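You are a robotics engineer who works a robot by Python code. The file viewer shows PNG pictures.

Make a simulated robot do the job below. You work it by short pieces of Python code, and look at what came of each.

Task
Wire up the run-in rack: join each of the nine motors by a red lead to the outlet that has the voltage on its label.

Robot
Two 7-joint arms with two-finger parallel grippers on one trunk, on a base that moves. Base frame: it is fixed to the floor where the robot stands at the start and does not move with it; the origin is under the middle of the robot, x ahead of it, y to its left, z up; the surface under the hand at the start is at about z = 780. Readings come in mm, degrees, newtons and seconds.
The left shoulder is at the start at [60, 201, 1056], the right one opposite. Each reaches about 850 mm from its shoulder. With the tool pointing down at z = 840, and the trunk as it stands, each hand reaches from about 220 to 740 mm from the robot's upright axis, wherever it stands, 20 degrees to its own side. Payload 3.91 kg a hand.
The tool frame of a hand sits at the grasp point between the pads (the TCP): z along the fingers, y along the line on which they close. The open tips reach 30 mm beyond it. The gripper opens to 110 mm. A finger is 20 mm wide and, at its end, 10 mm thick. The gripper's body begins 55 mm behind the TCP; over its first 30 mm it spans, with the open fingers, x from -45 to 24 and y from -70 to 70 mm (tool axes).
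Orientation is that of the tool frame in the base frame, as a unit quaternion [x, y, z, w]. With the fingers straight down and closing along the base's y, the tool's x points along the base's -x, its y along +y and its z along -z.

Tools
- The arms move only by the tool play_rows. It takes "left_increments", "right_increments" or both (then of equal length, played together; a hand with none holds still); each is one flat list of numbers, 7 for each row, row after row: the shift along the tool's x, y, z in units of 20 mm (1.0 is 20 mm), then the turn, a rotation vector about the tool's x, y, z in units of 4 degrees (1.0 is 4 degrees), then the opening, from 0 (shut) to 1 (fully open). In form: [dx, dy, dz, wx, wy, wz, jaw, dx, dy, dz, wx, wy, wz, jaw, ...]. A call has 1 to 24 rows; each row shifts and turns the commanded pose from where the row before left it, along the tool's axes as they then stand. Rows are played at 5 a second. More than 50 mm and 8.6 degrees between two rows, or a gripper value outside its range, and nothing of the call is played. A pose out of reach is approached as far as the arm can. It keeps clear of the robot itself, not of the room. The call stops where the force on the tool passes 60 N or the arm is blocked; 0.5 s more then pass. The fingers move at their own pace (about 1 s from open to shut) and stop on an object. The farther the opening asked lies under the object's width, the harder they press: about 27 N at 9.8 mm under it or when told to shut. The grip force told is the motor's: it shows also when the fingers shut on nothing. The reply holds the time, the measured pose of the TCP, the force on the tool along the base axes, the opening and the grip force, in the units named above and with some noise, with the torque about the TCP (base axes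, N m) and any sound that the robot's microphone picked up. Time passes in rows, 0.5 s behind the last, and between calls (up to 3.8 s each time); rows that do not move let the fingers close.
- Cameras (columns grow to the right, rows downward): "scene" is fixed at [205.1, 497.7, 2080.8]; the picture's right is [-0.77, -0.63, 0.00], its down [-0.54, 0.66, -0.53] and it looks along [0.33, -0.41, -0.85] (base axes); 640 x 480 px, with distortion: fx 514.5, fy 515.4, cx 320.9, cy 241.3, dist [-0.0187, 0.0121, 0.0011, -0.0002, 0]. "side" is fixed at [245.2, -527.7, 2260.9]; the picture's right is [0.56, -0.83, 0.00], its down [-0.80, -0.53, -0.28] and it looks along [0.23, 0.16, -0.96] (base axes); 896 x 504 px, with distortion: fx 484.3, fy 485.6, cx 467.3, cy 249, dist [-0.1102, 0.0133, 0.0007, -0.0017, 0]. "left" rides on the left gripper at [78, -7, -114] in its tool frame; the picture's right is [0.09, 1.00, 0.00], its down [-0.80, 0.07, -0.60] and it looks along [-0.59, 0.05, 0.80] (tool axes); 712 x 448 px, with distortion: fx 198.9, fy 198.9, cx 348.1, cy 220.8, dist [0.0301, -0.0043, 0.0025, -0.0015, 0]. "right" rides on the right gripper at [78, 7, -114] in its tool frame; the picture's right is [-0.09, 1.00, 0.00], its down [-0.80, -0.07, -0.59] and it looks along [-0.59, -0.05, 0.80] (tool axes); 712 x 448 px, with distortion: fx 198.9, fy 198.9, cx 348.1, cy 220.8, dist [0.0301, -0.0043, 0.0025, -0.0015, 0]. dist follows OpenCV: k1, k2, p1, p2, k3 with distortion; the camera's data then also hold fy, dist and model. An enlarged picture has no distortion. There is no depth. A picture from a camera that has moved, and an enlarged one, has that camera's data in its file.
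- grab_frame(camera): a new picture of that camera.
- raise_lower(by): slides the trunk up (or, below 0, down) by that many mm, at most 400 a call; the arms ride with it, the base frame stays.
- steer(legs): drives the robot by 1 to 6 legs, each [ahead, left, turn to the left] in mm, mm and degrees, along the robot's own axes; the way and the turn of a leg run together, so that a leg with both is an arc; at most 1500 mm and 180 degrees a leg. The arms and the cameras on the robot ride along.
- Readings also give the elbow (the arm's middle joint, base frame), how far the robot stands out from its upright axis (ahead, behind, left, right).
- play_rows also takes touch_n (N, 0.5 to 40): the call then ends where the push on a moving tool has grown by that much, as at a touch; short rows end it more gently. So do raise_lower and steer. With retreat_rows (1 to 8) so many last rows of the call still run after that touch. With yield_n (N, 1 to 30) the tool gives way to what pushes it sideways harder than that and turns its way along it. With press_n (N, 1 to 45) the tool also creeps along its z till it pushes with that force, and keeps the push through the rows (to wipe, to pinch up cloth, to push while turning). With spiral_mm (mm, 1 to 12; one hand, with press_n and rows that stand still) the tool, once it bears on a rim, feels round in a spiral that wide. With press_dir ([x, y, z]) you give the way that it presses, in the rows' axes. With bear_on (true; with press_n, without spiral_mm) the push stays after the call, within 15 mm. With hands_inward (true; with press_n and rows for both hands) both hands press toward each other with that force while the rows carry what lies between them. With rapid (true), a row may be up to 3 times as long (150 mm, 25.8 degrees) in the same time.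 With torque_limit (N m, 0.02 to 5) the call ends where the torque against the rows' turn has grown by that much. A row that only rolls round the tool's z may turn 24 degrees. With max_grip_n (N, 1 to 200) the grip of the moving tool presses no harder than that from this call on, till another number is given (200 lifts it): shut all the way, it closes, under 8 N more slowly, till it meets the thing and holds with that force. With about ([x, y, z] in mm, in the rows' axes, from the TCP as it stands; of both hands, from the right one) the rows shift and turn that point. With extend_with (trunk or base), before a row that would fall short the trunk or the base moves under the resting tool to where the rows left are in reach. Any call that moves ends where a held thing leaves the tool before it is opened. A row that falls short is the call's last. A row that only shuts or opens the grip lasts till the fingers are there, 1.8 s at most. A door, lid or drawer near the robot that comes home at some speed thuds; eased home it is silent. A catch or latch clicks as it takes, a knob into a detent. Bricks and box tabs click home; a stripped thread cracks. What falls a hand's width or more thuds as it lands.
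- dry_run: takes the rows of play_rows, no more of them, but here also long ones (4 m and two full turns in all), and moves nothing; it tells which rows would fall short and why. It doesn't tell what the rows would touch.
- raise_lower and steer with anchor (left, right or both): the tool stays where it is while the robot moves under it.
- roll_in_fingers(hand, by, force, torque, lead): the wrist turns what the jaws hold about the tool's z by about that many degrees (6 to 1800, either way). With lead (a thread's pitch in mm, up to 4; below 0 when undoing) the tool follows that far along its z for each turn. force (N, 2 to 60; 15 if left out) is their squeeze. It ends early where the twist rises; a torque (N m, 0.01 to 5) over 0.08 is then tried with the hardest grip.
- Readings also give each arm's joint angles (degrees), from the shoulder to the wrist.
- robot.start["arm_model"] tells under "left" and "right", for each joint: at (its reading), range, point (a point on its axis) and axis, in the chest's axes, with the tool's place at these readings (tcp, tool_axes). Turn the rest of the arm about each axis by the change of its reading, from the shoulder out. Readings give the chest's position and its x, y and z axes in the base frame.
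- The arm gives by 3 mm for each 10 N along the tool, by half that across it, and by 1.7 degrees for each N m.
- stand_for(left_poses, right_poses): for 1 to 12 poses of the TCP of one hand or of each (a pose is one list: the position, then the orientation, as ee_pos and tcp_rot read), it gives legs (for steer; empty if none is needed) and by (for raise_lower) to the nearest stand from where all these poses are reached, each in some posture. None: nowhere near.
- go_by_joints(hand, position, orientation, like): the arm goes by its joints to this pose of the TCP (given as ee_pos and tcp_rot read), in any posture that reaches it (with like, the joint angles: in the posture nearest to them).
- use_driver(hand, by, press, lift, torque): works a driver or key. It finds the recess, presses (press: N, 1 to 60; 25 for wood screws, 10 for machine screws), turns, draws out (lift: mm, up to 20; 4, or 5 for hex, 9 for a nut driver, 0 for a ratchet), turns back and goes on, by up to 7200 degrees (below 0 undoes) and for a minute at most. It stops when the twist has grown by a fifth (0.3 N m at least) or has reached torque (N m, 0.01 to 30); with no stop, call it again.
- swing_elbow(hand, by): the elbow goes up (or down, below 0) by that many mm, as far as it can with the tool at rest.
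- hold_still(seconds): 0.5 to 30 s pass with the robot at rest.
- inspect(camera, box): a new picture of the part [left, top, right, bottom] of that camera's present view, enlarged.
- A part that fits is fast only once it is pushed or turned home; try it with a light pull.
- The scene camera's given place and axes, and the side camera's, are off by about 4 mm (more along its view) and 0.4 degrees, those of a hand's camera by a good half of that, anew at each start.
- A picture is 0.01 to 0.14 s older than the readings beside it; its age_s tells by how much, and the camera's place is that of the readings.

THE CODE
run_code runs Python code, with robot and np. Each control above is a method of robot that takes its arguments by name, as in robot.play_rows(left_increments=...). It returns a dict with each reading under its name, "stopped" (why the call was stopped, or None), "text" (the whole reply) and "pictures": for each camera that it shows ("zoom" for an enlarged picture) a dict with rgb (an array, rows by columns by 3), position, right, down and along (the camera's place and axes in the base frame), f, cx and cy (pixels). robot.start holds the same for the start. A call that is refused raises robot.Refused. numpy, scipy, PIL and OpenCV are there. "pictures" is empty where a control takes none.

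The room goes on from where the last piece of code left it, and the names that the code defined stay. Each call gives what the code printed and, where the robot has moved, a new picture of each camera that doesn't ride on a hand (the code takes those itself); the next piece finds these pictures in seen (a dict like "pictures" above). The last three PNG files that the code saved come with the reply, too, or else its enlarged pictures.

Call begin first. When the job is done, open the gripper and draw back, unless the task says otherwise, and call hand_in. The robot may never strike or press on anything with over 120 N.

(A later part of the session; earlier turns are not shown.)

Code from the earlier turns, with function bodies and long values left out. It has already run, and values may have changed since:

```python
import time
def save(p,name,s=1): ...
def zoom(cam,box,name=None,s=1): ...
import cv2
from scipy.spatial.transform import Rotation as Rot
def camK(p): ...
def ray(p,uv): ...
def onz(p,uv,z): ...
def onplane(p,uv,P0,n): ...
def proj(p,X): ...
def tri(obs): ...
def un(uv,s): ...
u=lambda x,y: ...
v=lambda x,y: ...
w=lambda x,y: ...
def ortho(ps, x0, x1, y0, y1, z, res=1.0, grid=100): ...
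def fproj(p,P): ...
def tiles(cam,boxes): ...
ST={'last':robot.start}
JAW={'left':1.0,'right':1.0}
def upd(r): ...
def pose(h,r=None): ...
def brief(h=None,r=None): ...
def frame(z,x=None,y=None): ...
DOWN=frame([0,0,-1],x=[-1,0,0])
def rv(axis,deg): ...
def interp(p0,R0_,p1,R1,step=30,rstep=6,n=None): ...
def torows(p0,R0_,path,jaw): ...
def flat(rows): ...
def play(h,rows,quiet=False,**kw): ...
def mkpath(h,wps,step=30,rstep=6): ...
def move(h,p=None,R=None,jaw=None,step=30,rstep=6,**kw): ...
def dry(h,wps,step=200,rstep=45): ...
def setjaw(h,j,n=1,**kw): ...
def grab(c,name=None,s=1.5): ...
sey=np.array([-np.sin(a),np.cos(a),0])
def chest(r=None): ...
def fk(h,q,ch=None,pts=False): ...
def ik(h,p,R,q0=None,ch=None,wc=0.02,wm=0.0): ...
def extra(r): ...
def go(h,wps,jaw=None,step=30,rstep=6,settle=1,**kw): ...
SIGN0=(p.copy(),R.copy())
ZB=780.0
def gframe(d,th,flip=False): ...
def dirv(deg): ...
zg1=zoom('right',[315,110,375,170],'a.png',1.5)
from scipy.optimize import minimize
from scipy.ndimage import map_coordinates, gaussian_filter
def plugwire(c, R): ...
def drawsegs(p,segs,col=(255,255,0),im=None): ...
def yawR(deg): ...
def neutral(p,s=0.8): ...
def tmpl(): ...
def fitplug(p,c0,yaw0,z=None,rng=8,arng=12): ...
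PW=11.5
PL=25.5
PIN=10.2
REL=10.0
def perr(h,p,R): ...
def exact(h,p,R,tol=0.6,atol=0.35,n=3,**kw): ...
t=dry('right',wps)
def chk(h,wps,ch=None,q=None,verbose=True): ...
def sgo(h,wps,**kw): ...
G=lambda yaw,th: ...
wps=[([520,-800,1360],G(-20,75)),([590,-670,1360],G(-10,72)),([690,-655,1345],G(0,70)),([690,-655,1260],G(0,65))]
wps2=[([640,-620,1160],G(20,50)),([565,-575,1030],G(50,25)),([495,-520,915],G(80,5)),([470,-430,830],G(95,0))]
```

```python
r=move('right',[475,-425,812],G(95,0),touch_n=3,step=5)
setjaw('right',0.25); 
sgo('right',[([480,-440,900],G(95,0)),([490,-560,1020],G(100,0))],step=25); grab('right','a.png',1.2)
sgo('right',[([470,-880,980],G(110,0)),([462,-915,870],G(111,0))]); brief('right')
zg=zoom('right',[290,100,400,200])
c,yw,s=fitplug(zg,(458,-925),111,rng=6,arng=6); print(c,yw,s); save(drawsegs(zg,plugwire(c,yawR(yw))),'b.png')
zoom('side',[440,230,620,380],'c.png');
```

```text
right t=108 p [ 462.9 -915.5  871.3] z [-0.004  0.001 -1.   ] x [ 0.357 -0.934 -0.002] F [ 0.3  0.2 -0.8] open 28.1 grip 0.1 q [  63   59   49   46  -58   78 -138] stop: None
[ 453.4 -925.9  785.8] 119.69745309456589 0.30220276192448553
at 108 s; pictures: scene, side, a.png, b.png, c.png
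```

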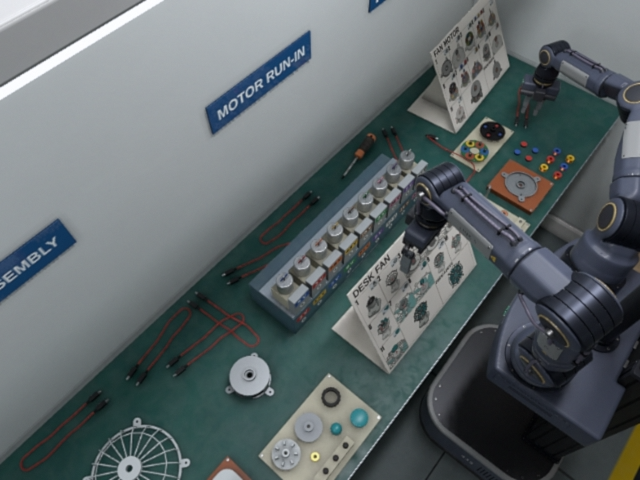

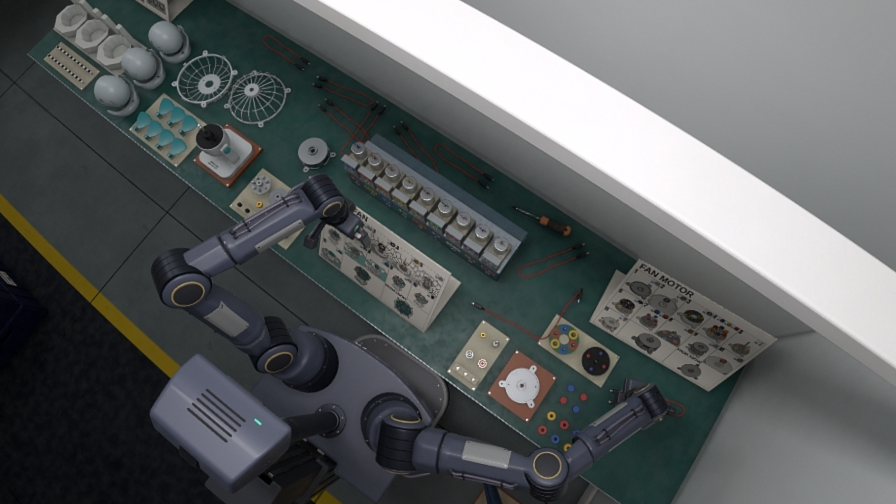

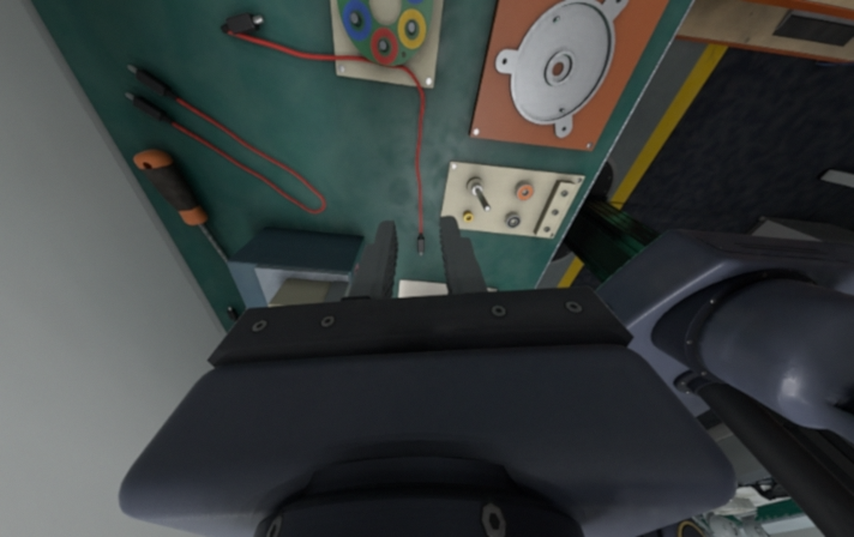

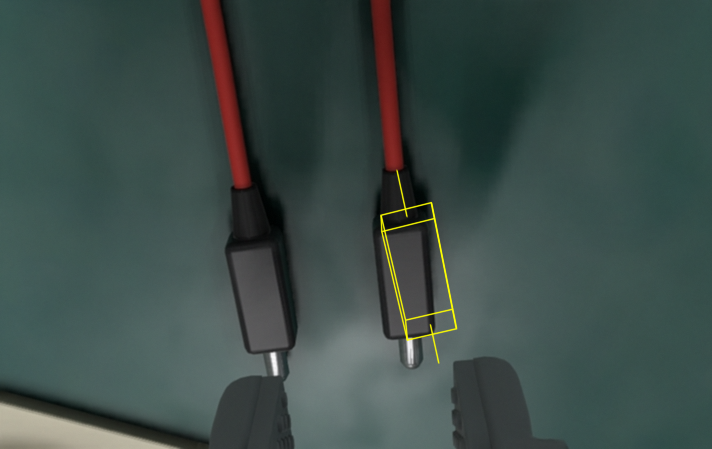

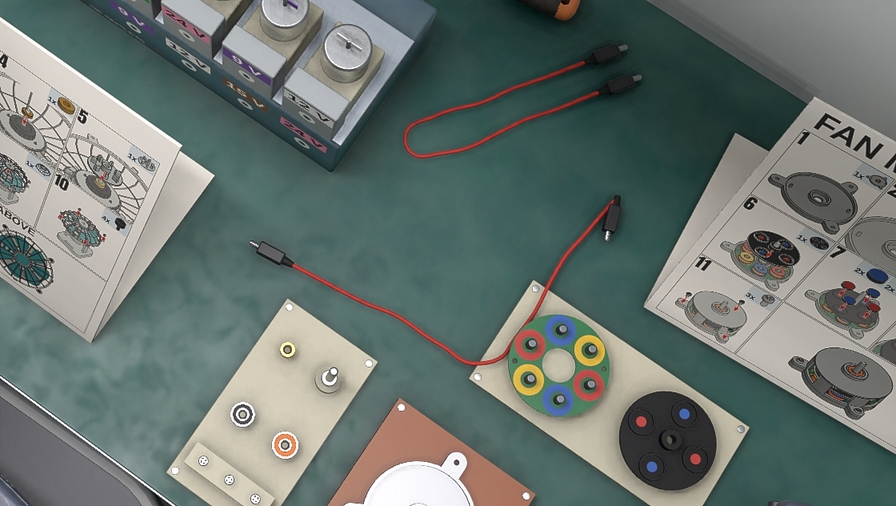

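```python
def feat(p,s=1.0):
    f=np.log(gaussian_filter(p['rgb'].astype(float),(s,s,0))+12)
    return np.stack([f.mean(2),2.0*(f[...,1]-f[...,0])],-1)
def plugsil(p,c,R,box=True,rel=True):
    # silhouette samples in the picture: points, outward normals, px per mm
    h=PW/2;L=PL/2
    K,d,Rc,C=camK(p)
    pts=[(x,y,z) for x in (-L,L) for y in (-h+.25,h-.25) for z in (-h+.25,h-.25)]+[(L+1.5,0,0),(L+PIN-2.5,0,0),(-L-2,0,0),(-L-REL,0,0),(0,0,0)]
    W=np.array(pts)@R.T+c
    vd=(c-C)/np.linalg.norm(c-C); sd=np.cross(R[:,0],vd); sd/=np.linalg.norm(sd)
    uv=fproj(p,np.r_[W,[W[9]+sd],[W[11]+sd]]); s=np.linalg.norm(uv[13]-uv[9]); s2=np.linalg.norm(uv[14]-uv[11])
    P=[];Nn=[];Wt=[]
    if box:
        H=cv2.convexHull(uv[:8].astype(np.float32))[:,0,:].astype(float); cc=H.mean(0)
        for a,b in zip(H,np.roll(H,-1,0)):
            l=np.linalg.norm(b-a)
            if l<1e-3: continue
            n=np.array([b[1]-a[1],a[0]-b[0]])/l; n*=np.sign(n@(a-cc)); t=np.linspace(.1,.9,8)[:,None]
            P+=list(a+(b-a)*t);Nn+=[n]*8;Wt+=[l/s/8]*8
    ax=uv[9]-uv[8]; ax/=np.linalg.norm(ax); n=np.array([-ax[1],ax[0]])
    for sg in (-1,1):
        for t in np.linspace(.25,1,5): P.append(uv[8]+(uv[9]-uv[8])*t+sg*n*2.4*s);Nn.append(sg*n);Wt.append(1.5)
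        if rel:
            for t in np.linspace(.1,.9,5): P.append(uv[10]+(uv[11]-uv[10])*t+sg*n*(3.9-0.9*t)*s2);Nn.append(sg*n);Wt.append(1.5)
    for a in (-50,-25,0,25,50):
        m=np.cos(np.radians(a))*ax+np.sin(np.radians(a))*n; P.append(uv[9]+m*2.4*s);Nn.append(m);Wt.append(1.5)
    if rel:
        for k in (-1,0,1): P.append(uv[11]+n*k*s2-ax*0.3*s2);Nn.append(-ax);Wt.append(2)
    return np.array(P),np.array(Nn),np.array(Wt),s
def silscore(F,P,Nn,Wt,s,e):
    A=P+Nn*s*e;B=P-Nn*s*e;Q=np.r_[A,B]
    f=np.stack([map_coordinates(F[...,k],[Q[:,1],Q[:,0]],order=1,mode='nearest') for k in range(2)],1)
    d=np.linalg.norm(f[:len(P)]-f[len(P):],axis=1)
    return (np.sqrt(np.minimum(d,1.0))*Wt).sum()/Wt.sum()
def fitplug(p,c0,yaw0,z=None,rng=6,arng=12):
    z=ZB+PW/2 if z is None else z
    F=feat(p)
    def sc(x,e): return -silscore(F,*plugsil(p,np.array([x[0],x[1],z]),yawR(x[2])),e)
    Gd=[(c0[0]+dx,c0[1]+dy,yaw0+da) for dx in np.arange(-rng,rng+.1,2) for dy in np.arange(-rng,rng+.1,2) for da in np.arange(-arng,arng+.1,6)]
    s=np.array([sc(g,1.5) for g in Gd]); best=None
    for i in np.argsort(s)[:4]:
        x0=np.array(Gd[i])
        for e in (1.0,0.5):
            o=minimize(sc,x0,args=(e,),method='Nelder-Mead',options=dict(initial_simplex=np.r_[[x0],x0+np.diag([1,1,3])*e],xatol=.05,fatol=1e-4)); x0=o.x
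        if best is None or o.fun<best.fun: best=o
    return np.array([best.x[0],best.x[1],z]),best.x[2],-best.fun
t0=time.time(); im=None
for c0 in [(488,-913),(458,-925)]:
    c,yw,s=fitplug(zg,c0,111); print(c,yw,s); im=drawsegs(zg,plugwire(c,yawR(yw)),im=im)
print(time.time()-t0, fitplug(zg1,(336,-930),115))
save(im,'a.png')
```

```text
[ 485.9 -912.3  785.8] 112.72815677389426 0.6494959917616107
[ 455.9 -924.5  785.8] 112.65490392457741 0.6779273936762068
1.7870023250579834 (array([ 335.7, -930.1,  785.8]), np.float64(117.37899230075689), np.float64(0.7228763582695877))
at 108 s; pictures: a.png
```

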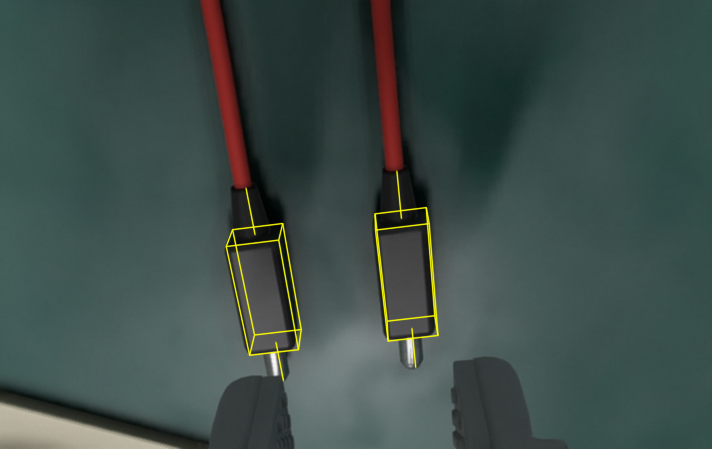

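```python
Rh=G(yw,0)
move('right',[c[0],c[1],835],Rh,jaw=26/110,settle=3); exact('right',[c[0],c[1],832],Rh,tol=1.5,n=1); brief('right')
r=move('right',[c[0],c[1],811.5],Rh,touch_n=3,step=4); brief('right')
r=setjaw('right',0.0); brief('right')
wps=[([c[0],c[1],860],Rh),([465,-950,960],G(75,0)),([470,-950,1080],G(20,15)),([470,-945,1230],G(-15,50)),([470,-930,1370],G(-20,72)),([500,-750,1370],G(-15,72)),([500,-560,1370],G(0,65))]
chk('right',wps); sgo('right',wps,step=16,rstep=4); brief('right')
za_=zoom('scene',[370,40,560,250],'a.png',1.2); zb_=zoom('side',[440,230,620,380],'b.png');
```

```text
right t=110 p [ 456.2 -925.6  833.3] z [ 0.004 -0.001 -1.   ] x [ 0.388 -0.922  0.002] F [-0.1  0.4  0.8] open 26.0 grip 0.1 q [  64   62   48   46  -59   74 -141] stop: None
right t=112 p [ 455.5 -924.2  810.3] z [ 0.004 -0.001 -1.   ] x [ 0.388 -0.922  0.002] F [0.  0.3 0.5] open 26.0 grip 0.1 q [  64   64   47   46  -59   72 -141] stop: None
right t=113 p [ 455.5 -923.7  810.9] z [ 0.001  0.002 -1.   ] x [ 0.388 -0.922 -0.001] F [-0.3  0.5  0. ] open 10.7 grip 26.2 q [  64   64   47   46  -59   72 -141] stop: None
margin 12 at 7/23 [ 52.  50.  37.  14. -33.  98. -65.] end [ 71. -22.  56.  87.  24.  38. -28.]
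right t=131 p [ 502.4 -556.6 1369.3] z [ 0.906 -0.002 -0.423] x [-0.423  0.003 -0.906] F [0.3 0.  0.1] open 10.7 grip 27.1 q [101  14 130  87 -56  50  27] stop: None
at 131 s; pictures: scene, side, a.png, b.png
```

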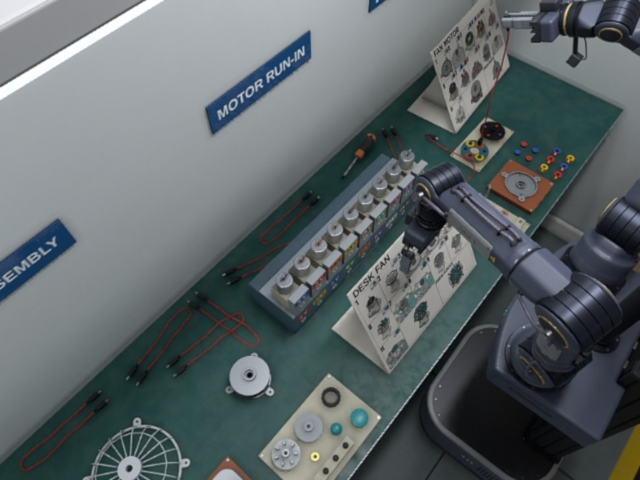

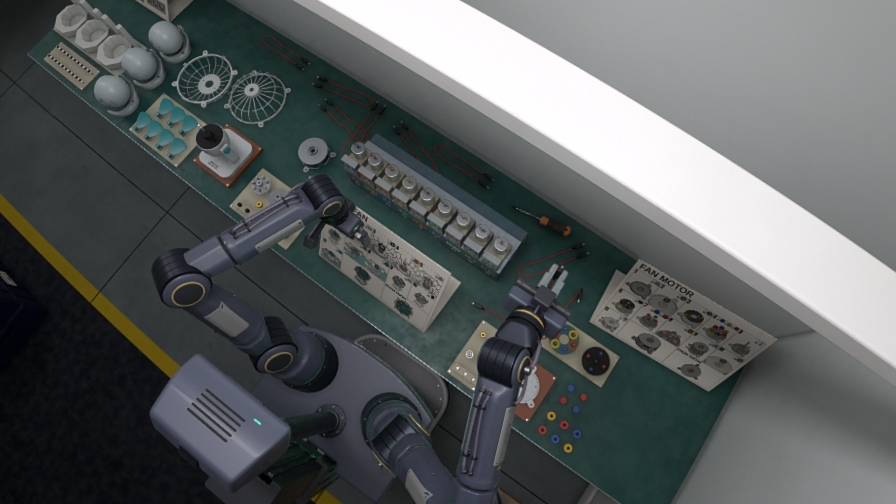

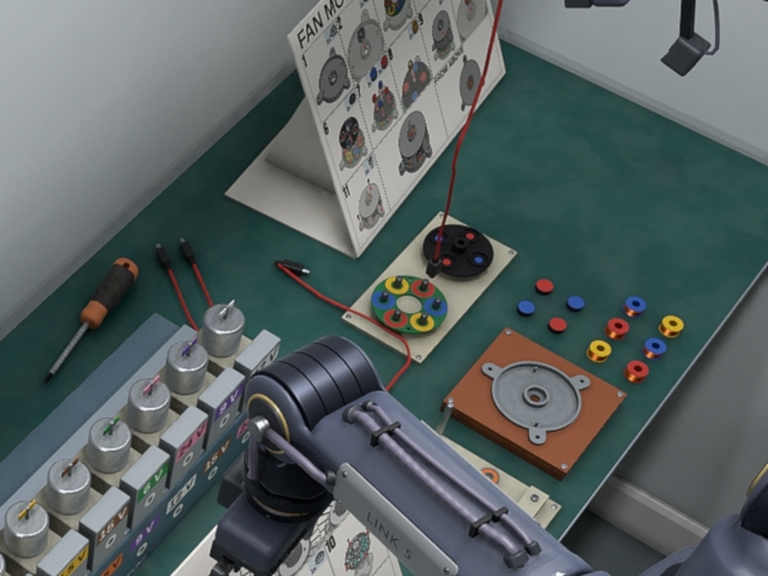

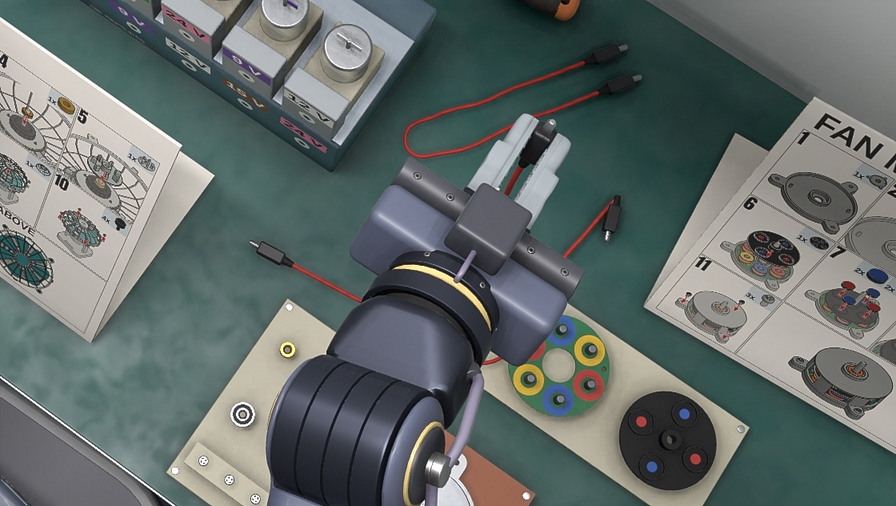

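```python
print(ST['last']['right_elbow'],ST['last']['stands out'],ST['last']['chest position'])
p,R=pose('right'); pl_=p+R[:,2]*24; print(pl_)
C_,v_=ray(za_,un((428,281),1.2))
for y in (-540,-557,-575): print(C_+v_*(y-C_[1])/v_[1])
wps=[([430,-430,1330],G(0,45)),([330,-405,1290],G(0,25)),([320,-405,1235],G(0,20)),([400,-410,1170],G(0,15)),([480,-425,1080],G(-15,15)),([560,-490,960],G(-35,10)),([620,-545,860],G(-35,0)),([650,-570,825],G(-35,0))]
chk('right',wps); print(dry('right',wps))
```

```text
[41.2, -660.0, 1345.6] [535.0, 287.0, 373.0, 468.0] [0.3, -273.0, 1066.6]
[ 524.2 -556.7 1359.2]
[ 480.1 -540.  1020.2]
[ 484.6 -557.  1002.8]
[ 489.4 -575.   984.4]
margin 16 at 4/18 [ 61.  13. 123.  91. -43.  99.  53.] end [ 23.  73.  39.  45. -60.  74.  46.]
every row is in reach
at 135 s; pictures: scene, side
```

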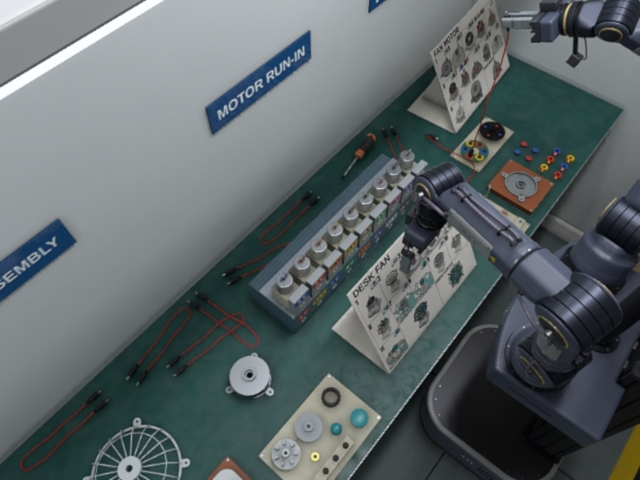

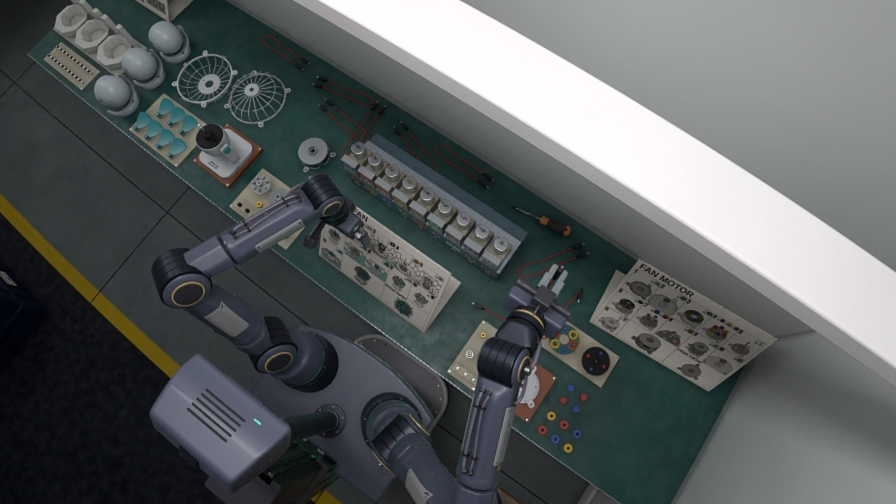

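```python
sgo('right',[([430,-440,1340],G(0,45)),([350,-415,1320],G(0,30))],step=14,rstep=4); upd(robot.hold_still(seconds=1.5)); brief('right'); print(ST['last']['right_elbow'])
La=grab('left','a.png',1.2); Ra=grab('right','b.png',1.2); za_=zoom('scene',[420,100,580,260],'c.png',1.2)
```

```text
right t=142 p [ 351.4 -415.6 1318.2] z [ 0.497 -0.008 -0.868] x [-0.868 -0.002 -0.497] F [0.2 0.2 0.1] open 10.7 grip 26.6 q [ 73   9 130  86 -43  96  45] stop: None
[75.2, -636.2, 1363.7]
at 143 s; pictures: scene, side, a.png, b.png, c.png
```

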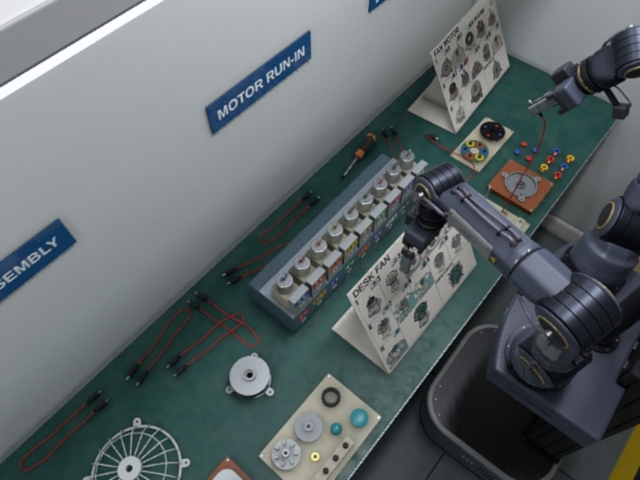

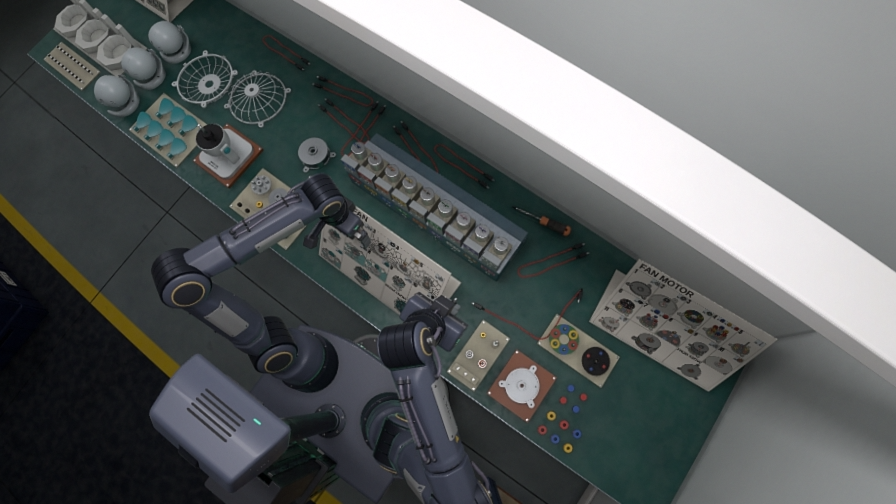

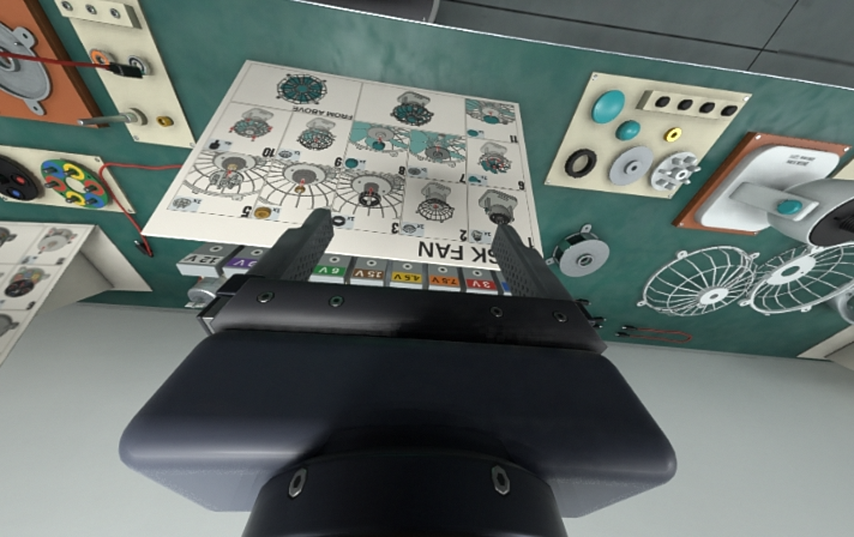

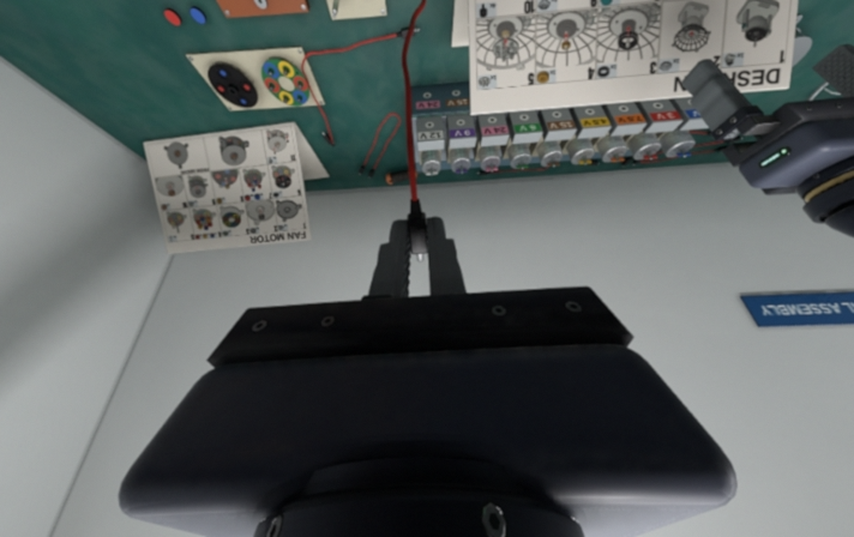

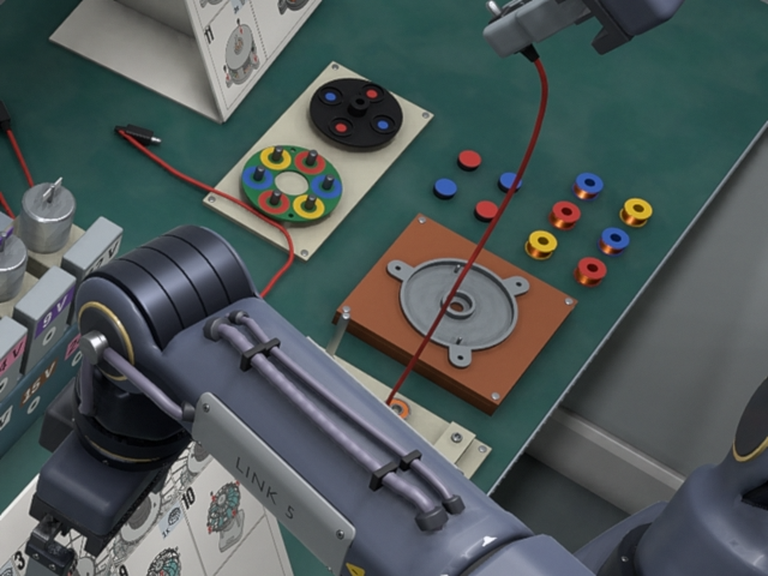

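```python
C_,v_=ray(La,un((146,73),1.2))
for y in (-400,-415,-430): print(C_+v_*(y-C_[1])/v_[1])
tip=C_+v_*(-415-C_[1])/v_[1]; p,R=pose('right'); H=p[2]-tip[2]; print('hang',H)
z0=780+H
wps=[([340,-405,z0+8],G(0,28)),([370,-405,z0-10],G(0,26)),([420,-410,z0-55],G(0,22)),([490,-430,z0-150],G(-15,15)),([560,-490,z0-270],G(-35,10)),([620,-545,860],G(-35,0)),([645,-565,825],G(-35,0))]
sgo('right',wps,step=12,rstep=4); brief('right')
zoom('side',[400,230,620,380],'a.png'); grab('left','b.png',1.2); grab('right','c.png',1.2);
```

```text
[ 338.7 -400.   886. ]
[ 339.5 -415.   868.6]
[ 340.4 -430.   851.3]
hang 449.5764086620725
  > right hand out of reach, approached as far as the arm can: row 13 (row 13: joint 1 at its end (1 is at the shoulder); short by 7.0 mm and 1.0 degrees)
  > right hand out of reach, approached as far as the arm can: row 1 (row 1: joint 1 at its end (1 is at the shoulder); short by 12.0 mm and 1.0 degrees)
right t=154 p [ 546.3 -476.2  983.9] z [ 0.168 -0.096 -0.981] x [-0.842  0.504 -0.193] F [-0.2  0.3 -0.8] open 10.7 grip 27.4 q [129 -70  92  88  55  65  -4] stop: None
at 154 s; pictures: scene, side, a.png, b.png, c.png
```

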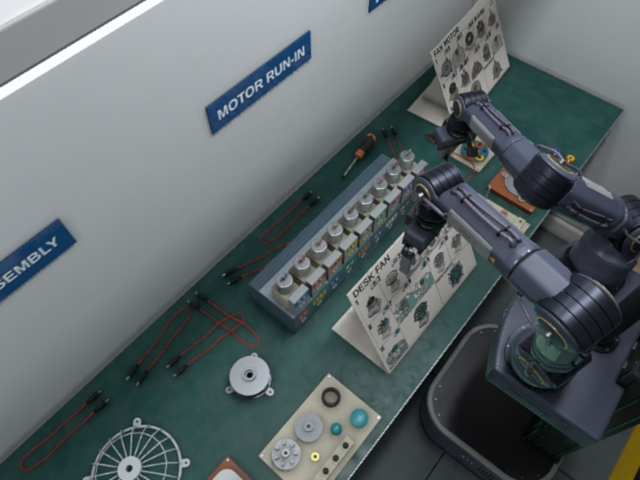

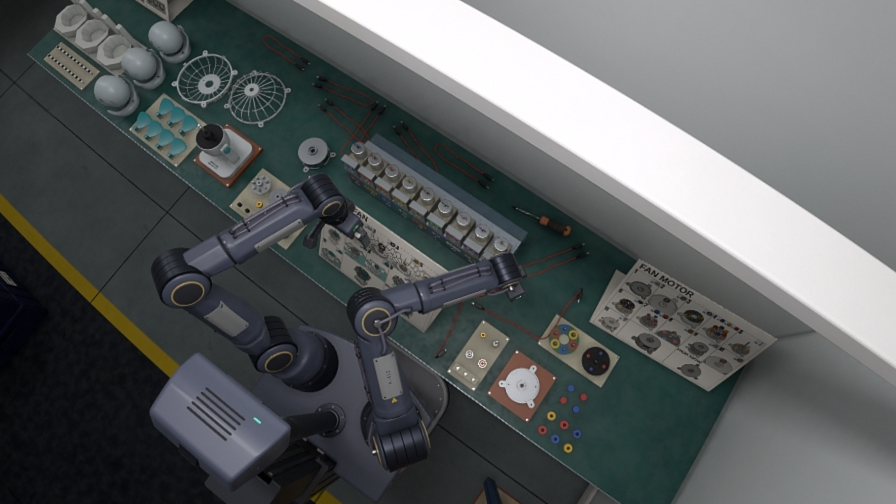

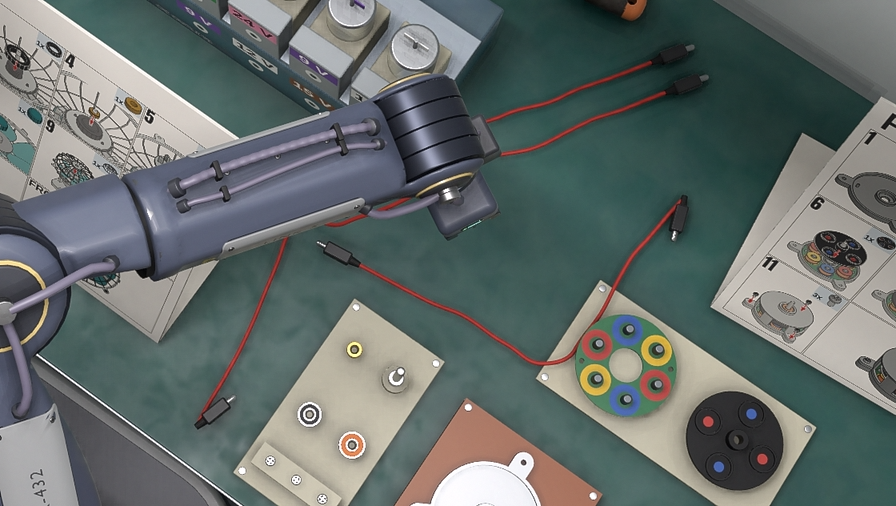

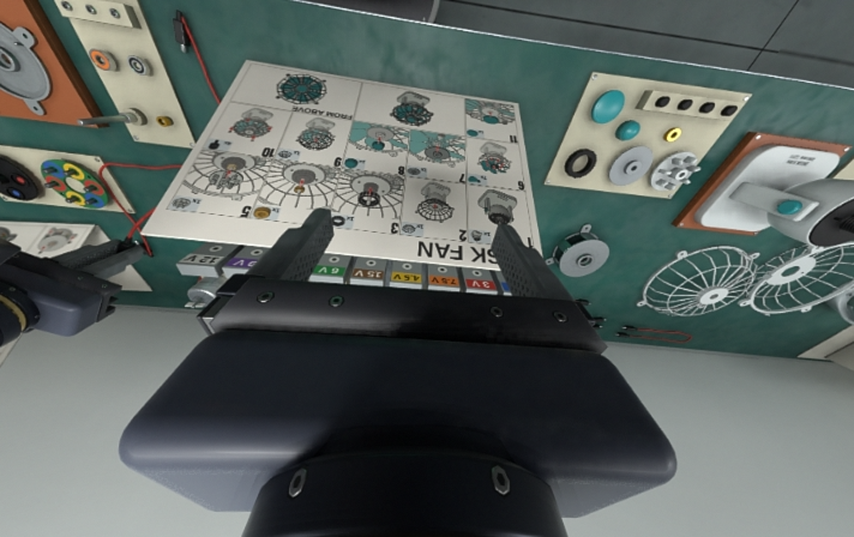

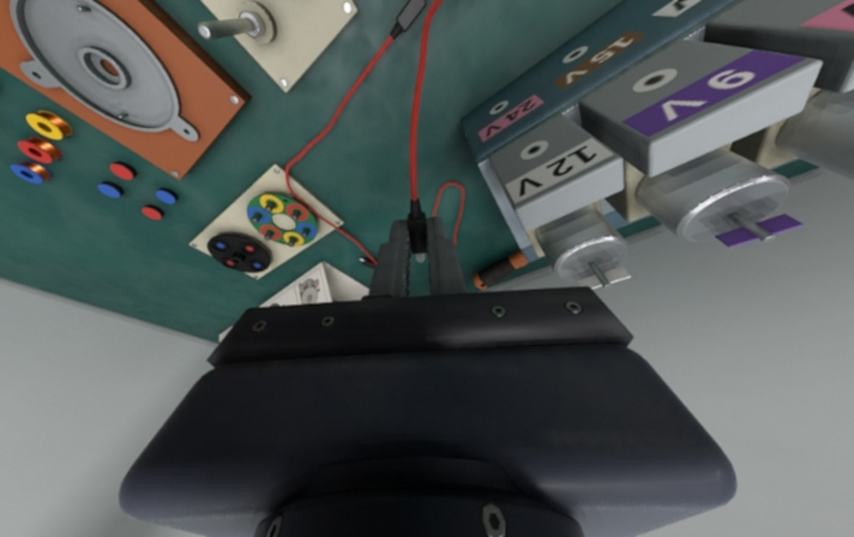

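```python
print(ST['last']['right_elbow'])
wps=[([500,-440,1080],G(-15,15)),([440,-420,1180],G(0,25)),([420,-440,1320],G(0,42))]
print(dry('right',wps))
go('right',wps,step=16,rstep=4); brief('right'); print(ST['last']['right_elbow'])
p,R=pose('right'); qn=np.array(ST['last']['right_joint angles'])
for q0 in ([-20,0,20,86,-20,80,40],[0,0,45,86,-30,80,40],[20,0,70,86,-30,80,40]):
    q,e,m=ik('right',p,R,q0=q0)
    dev=[np.linalg.norm(fk('right',qn+(q-qn)*t)[0]-p) for t in np.linspace(0,1,11)]
    print(q,e,m,np.round(dev))
```

```text
[258.5, -281.3, 1259.8]
every row is in reach
right t=161 p [ 420.5 -439.7 1319.4] z [ 0.668 -0.002 -0.744] x [-0.744 -0.001 -0.668] F [-0.2  1.   0.1] open 10.7 grip 27.3 q [ 92 -59  44  89  56  84 -35] stop: None
[68.6, -266.4, 1329.0]
[-17.4  -5.1  18.   89.  -37.4  71.2  32.3] 0.00012471425356775422 43.79714018731569 [  2.  47.  81. 106. 120. 123. 117. 101.  76.  42.   0.]
[  4.6  -6.3  37.2  89.  -34.1  69.6  30. ] 0.0001929857530940813 45.350879124729985 [ 2. 34. 59. 78. 89. 93. 90. 79. 61. 34.  0.]
[ 24.5  -9.   52.9  89.  -29.   67.5  26.3] 0.0004149227689768766 47.45863726713213 [ 2. 24. 42. 55. 64. 67. 65. 58. 45. 25.  0.]
at 161 s; pictures: scene, side
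```

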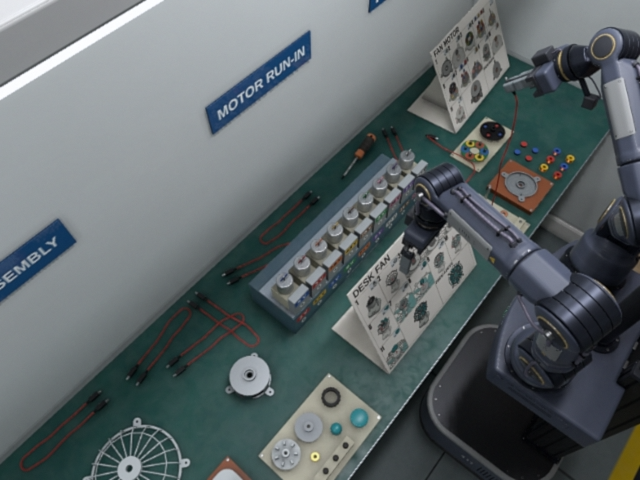

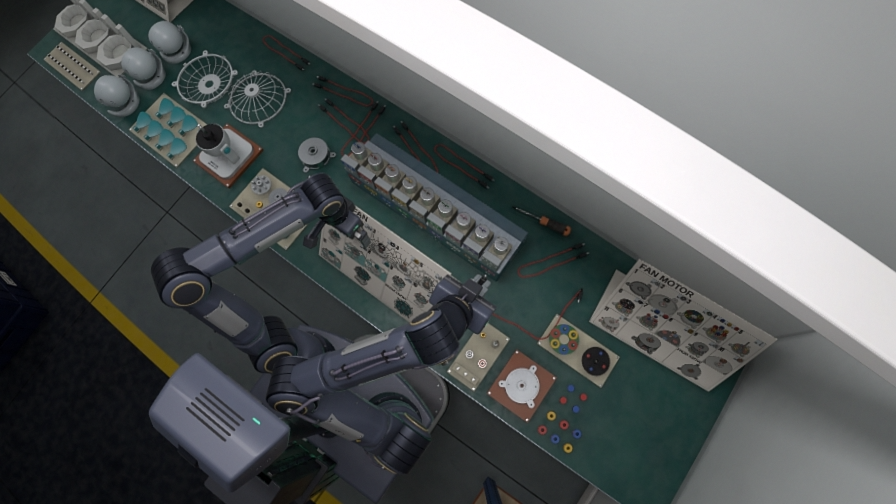

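```python
def quat(R): return Rot.from_matrix(R).as_quat().tolist()
pt=np.array([500,-490,1360.]); Rt_=G(0,45)
q,e,m=ik('right',pt,Rt_,q0=[5,10,25,70,-30,75,25]); print(q,e,m)
P=np.array([fk('right',qn+(q-qn)*t)[0] for t in np.linspace(0,1,11)]); print(P.T)
if P[:,2].min()>1290 and P[:,1].max()<-380:
    r=upd(robot.go_by_joints(hand='right',position=pt.tolist(),orientation=quat(Rt_),like=q.tolist())); print(extra(r)); brief('right'); print(r['right_elbow'])
```

```text
[  1.1   4.4  28.4  71.2 -36.6  70.4  19.7] 6.126096588612512e-05 44.58616720727714
[[ 419.1  389.8  367.4  354.2  351.2  358.8  376.   401.4  432.5  466.5  500. ]
 [-440.3 -451.5 -469.2 -490.6 -512.4 -531.4 -544.4 -548.6 -541.9 -522.7 -490. ]
 [1321.1 1347.4 1366.  1377.7 1383.2 1383.8 1380.9 1375.8 1369.9 1364.3 1360. ]]
Traceback (most recent call last):
  File "code32", line 6, in <module>
    r=upd(robot.go_by_joints(hand='right',position=pt.tolist(),orientation=quat(Rt_),like=q.tolist())); print(extra(r)); brief('right'); print(r['right_elbow'])
          ~~~~~~~~~~~~~~~~~~^^^^^^^^^^^^^^^^^^^^^^^^^^^^^^^^^^^^^^^^^^^^^^^^^^^^^^^^^^^^^^^^^^^^^^^^^
Refused: it found no way there; nothing moved
at 164 s; pictures: scene, side
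```

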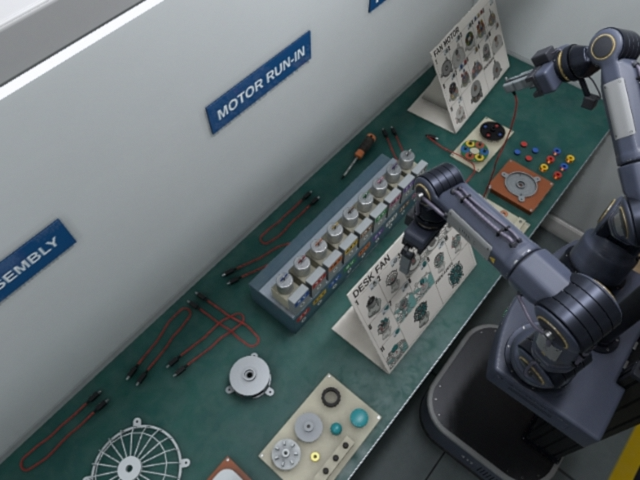

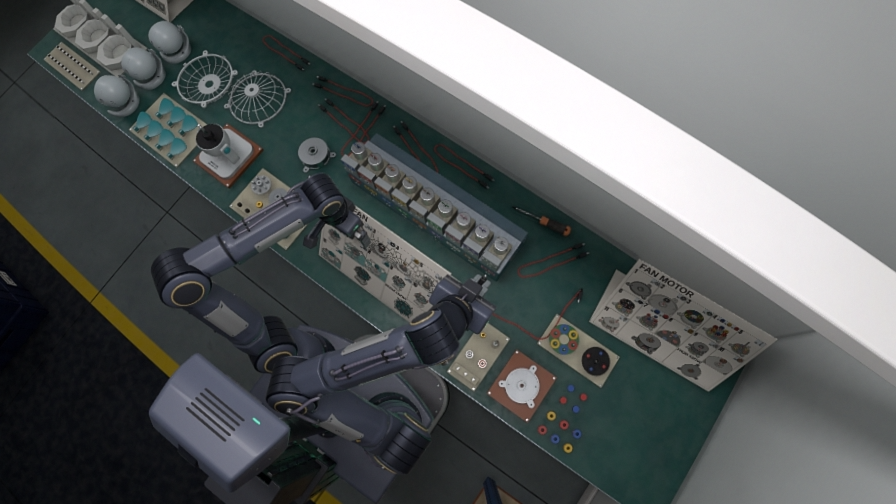

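```python
r=upd(robot.swing_elbow(hand='right',by=70)); print(extra(r)); brief('right'); print(r['right_elbow'])
qn=np.array(r['right_joint angles'])
P=np.array([fk('right',qn+(q-qn)*t)[0] for t in np.linspace(0,1,11)]); print(P.T)
if P[:,2].min()>1290 and P[:,1].max()<-380:
    try:
        r=upd(robot.go_by_joints(hand='right',position=pt.tolist(),orientation=quat(Rt_),like=q.tolist())); print(extra(r)); brief('right'); print(r['right_elbow'])
    except robot.Refused as e: print(e)
```

```text
right hand out of reach, approached as far as the arm can: row 1
right t=165 p [ 420.6 -439.6 1319.2] z [ 0.668 -0.002 -0.744] x [-0.744 -0.001 -0.668] F [-0.4  0.4 -0.5] open 10.7 grip 26.8 q [ 92 -59  44  89  56  83 -35] stop: None
[69.2, -266.0, 1331.9]
[[ 419.2  389.9  367.6  354.4  351.4  358.9  376.1  401.5  432.6  466.5  500. ]
 [-439.7 -450.9 -468.6 -489.9 -511.8 -530.8 -543.9 -548.2 -541.6 -522.5 -490. ]
 [1320.6 1346.9 1365.7 1377.4 1383.  1383.7 1380.8 1375.8 1369.9 1364.3 1360. ]]

right t=170 p [ 499.7 -489.6 1359.4] z [ 0.709  0.002 -0.705] x [-0.705  0.005 -0.709] F [-0.6  0.  -0.4] open 10.7 grip 27.0 q [  1   4  28  72 -36  70  20] stop: None
[81.6, -587.7, 1383.4]
at 170 s; pictures: scene, side
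```

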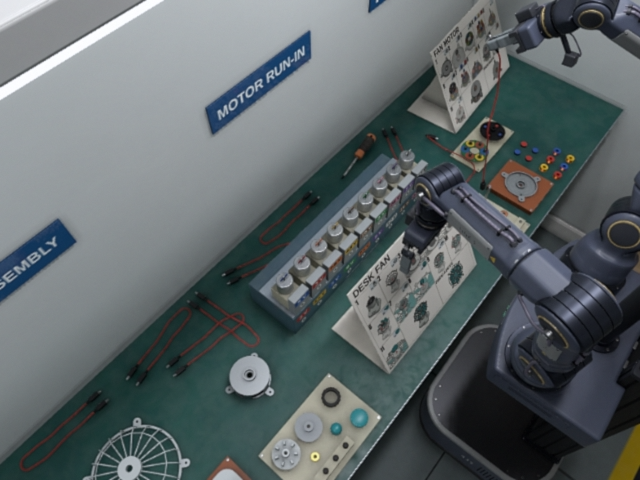

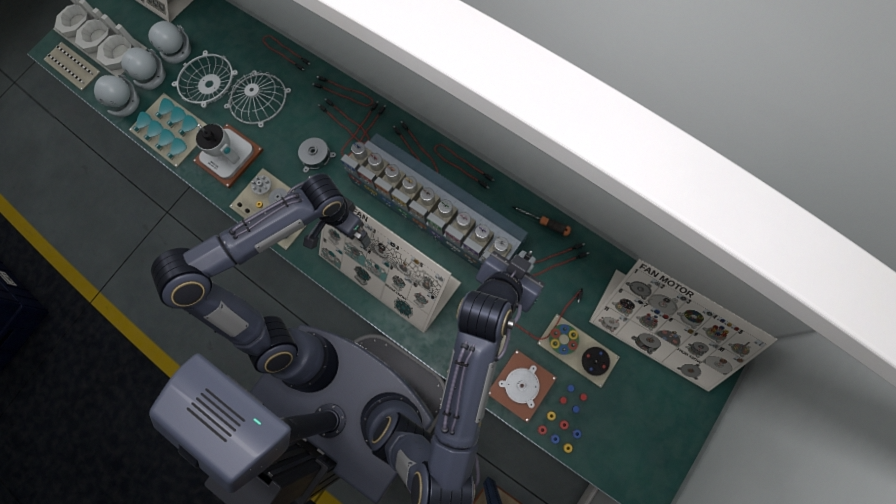

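```python
def play(h,rows,quiet=False,chunk=24,guard=True,**kw):
    r=None
    for i in range(0,len(rows),chunk):
        r=upd(robot.play_rows(**{h+'_increments':flat(rows[i:i+chunk])},**kw))
        JAW[h]=rows[min(i+chunk,len(rows))-1][6]
        e=extra(r)
        if e and not quiet: print('  >',e[:230])
        if r['stopped']: break
        q=r[h+'_joint angles']
        if guard and 'out of reach' in r['text']: brief(h); raise RuntimeError('fell short')
        if guard and (abs(q[2])>95 or q[1]<-30): brief(h); raise RuntimeError('posture')
    return r
r=upd(robot.raise_lower(by=75)); brief()
wps=[([545,-360,1330],G(0,35)),([545,-345,1228],G(-20,25)),([545,-440,1212],G(-45,20)),([580,-520,1150],G(-45,20)),([625,-560,980],G(-35,20)),([650,-575,860],G(-35,20)),([655,-578,822],G(-35,20))]
chk('right',wps)
sgo('right',wps,step=14,rstep=4,chunk=12); brief('right')
zoom('side',[400,230,620,380],'a.png'); grab('right','c.png',1.2);
```

```text
left t=175 p [ 399.4  -74.7 1216.5] z [ 0.  0. -1.] x [-1.     0.004  0.   ] F [-0.1 -0.6  0.5] open 110.0 grip 0.1 q [-17   8  -1  95 -19  83  20] stop: None
right t=175 p [ 501.1 -491.8 1433.8] z [ 0.706  0.001 -0.708] x [-0.708  0.003 -0.706] F [0.  0.7 0.2] open 10.7 grip 27.2 q [  1   4  28  71 -36  70  20] stop: None
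margin 35 at 6/17 [-14.  30.  11.  75. -43.  80.  76.] end [ 12.  70.   2.  62. -54.  35.  63.]
right t=193 p [ 655.4 -580.4  823.7] z [ 0.282 -0.203 -0.937] x [-0.766  0.541 -0.348] F [0.  0.3 0.4] open 10.7 grip 26.8 q [ 13  70   5  64 -59  36  66] stop: None
at 193 s; pictures: scene, side, a.png, c.png
```

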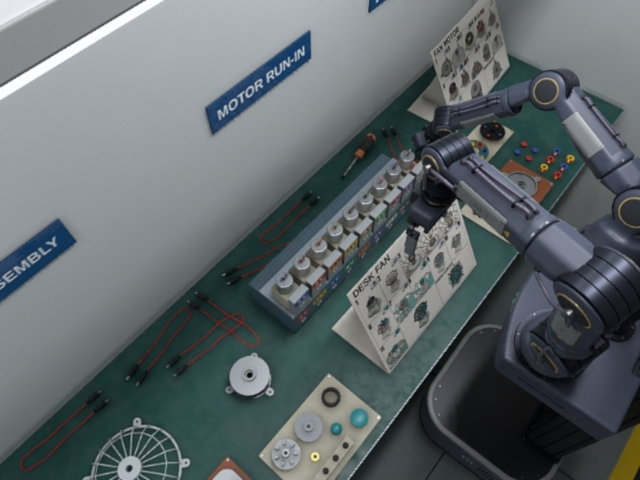

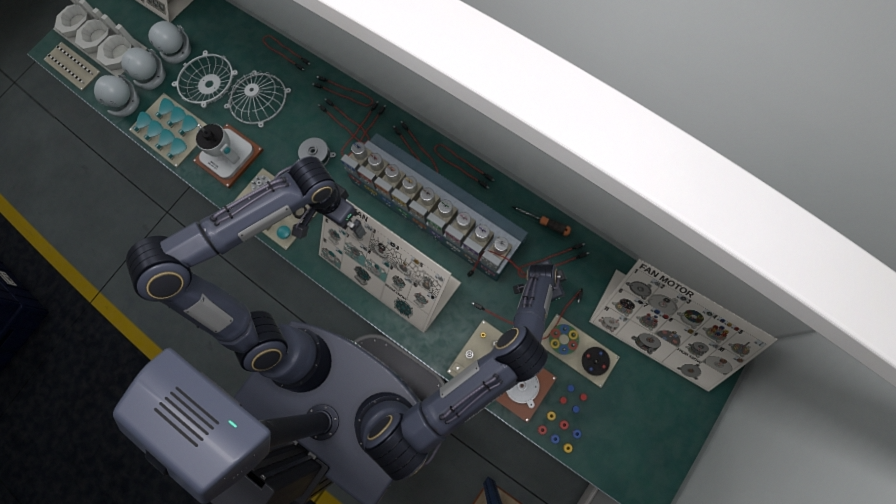

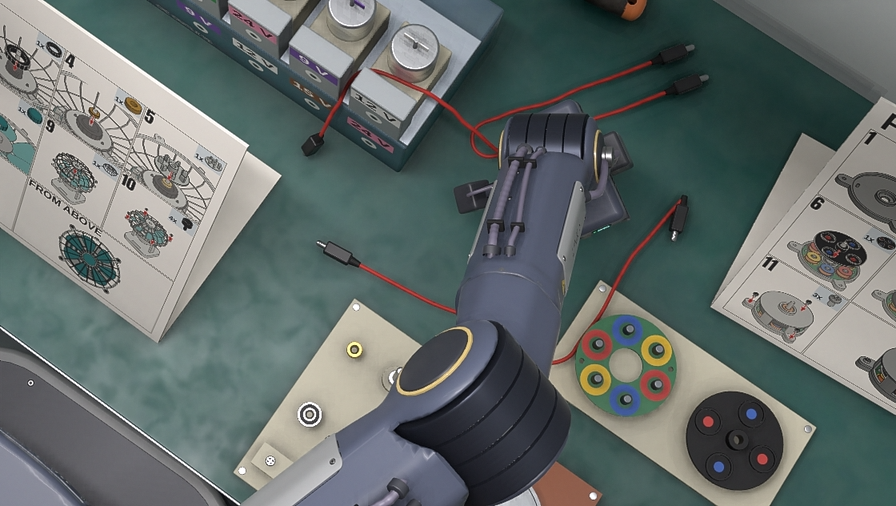

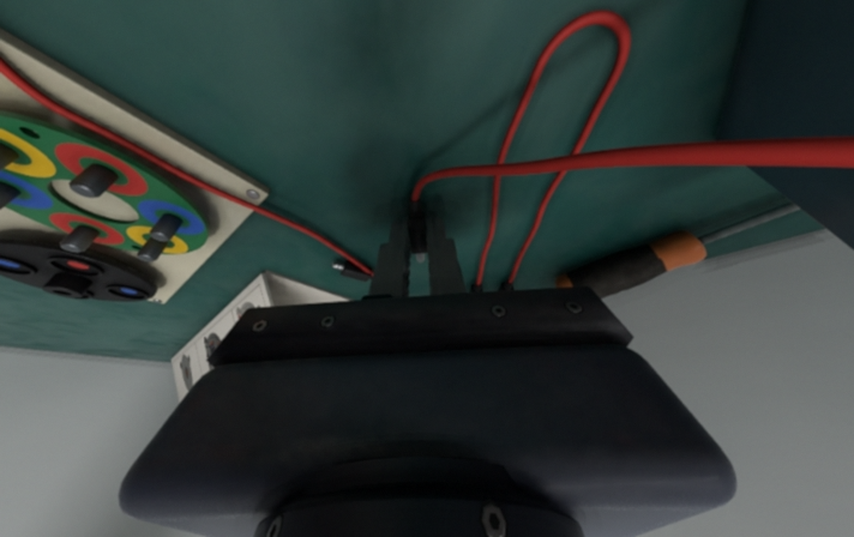

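```python
sgo('right',[([645,-570,822],G(-35,0))],step=10,rstep=4)
r=move('right',[645,-570,812],G(-35,0),touch_n=3,step=3)
setjaw('right',0.28)
sgo('right',[([645,-575,880],G(-35,0)),([580,-590,1000],G(-30,10)),([500,-520,1150],G(0,0))],step=25); brief('right')
# left hand out of the way of the sign and the right arm
sgo('left',[([380,130,1220],DOWN)]); brief('left')
zoom('side',[400,230,620,380],'a.png'); Ra=grab('right','b.png',1.2)
ch=chest(); 
print(ik('right',*SIGN0,q0=[-40,40,0,70,-12,90,130],wm=1))
for xs in (sey,):
    Rp=rv([0,0,1],90)@SIGN0[1]
    print(ik('right',np.array([410,-985,1037]),Rp,q0=[50,40,10,70,-20,70,-10],wm=1))
```

```text
right t=200 p [ 499.9 -522.6 1149.8] z [-0.002  0.008 -1.   ] x [-1.    -0.     0.002] F [0.3 0.2 0.4] open 31.0 grip 0.0 q [ 20  28  35  82 -35  81  20] stop: None
left t=203 p [ 379.6  131.  1219.5] z [ 0.  0. -1.] x [-1.     0.004  0.   ] F [0.4 0.3 0.3] open 110.0 grip 0.0 q [  2   3 -16  87 -18  84 -16] stop: None
(array([-35.9,  78.5,  -3. ,  34.1,   5.9, 102.2, 130.9]), np.float64(0.011917152737615993), np.float64(12.797345052247877))
(array([ 45.7,  36.2,   0.8,  65.7, -47.2,  49.4, -20.8]), np.float64(0.0002400282998197142), np.float64(63.68142716127717))
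at 203 s; pictures: scene, side, a.png, b.png
```

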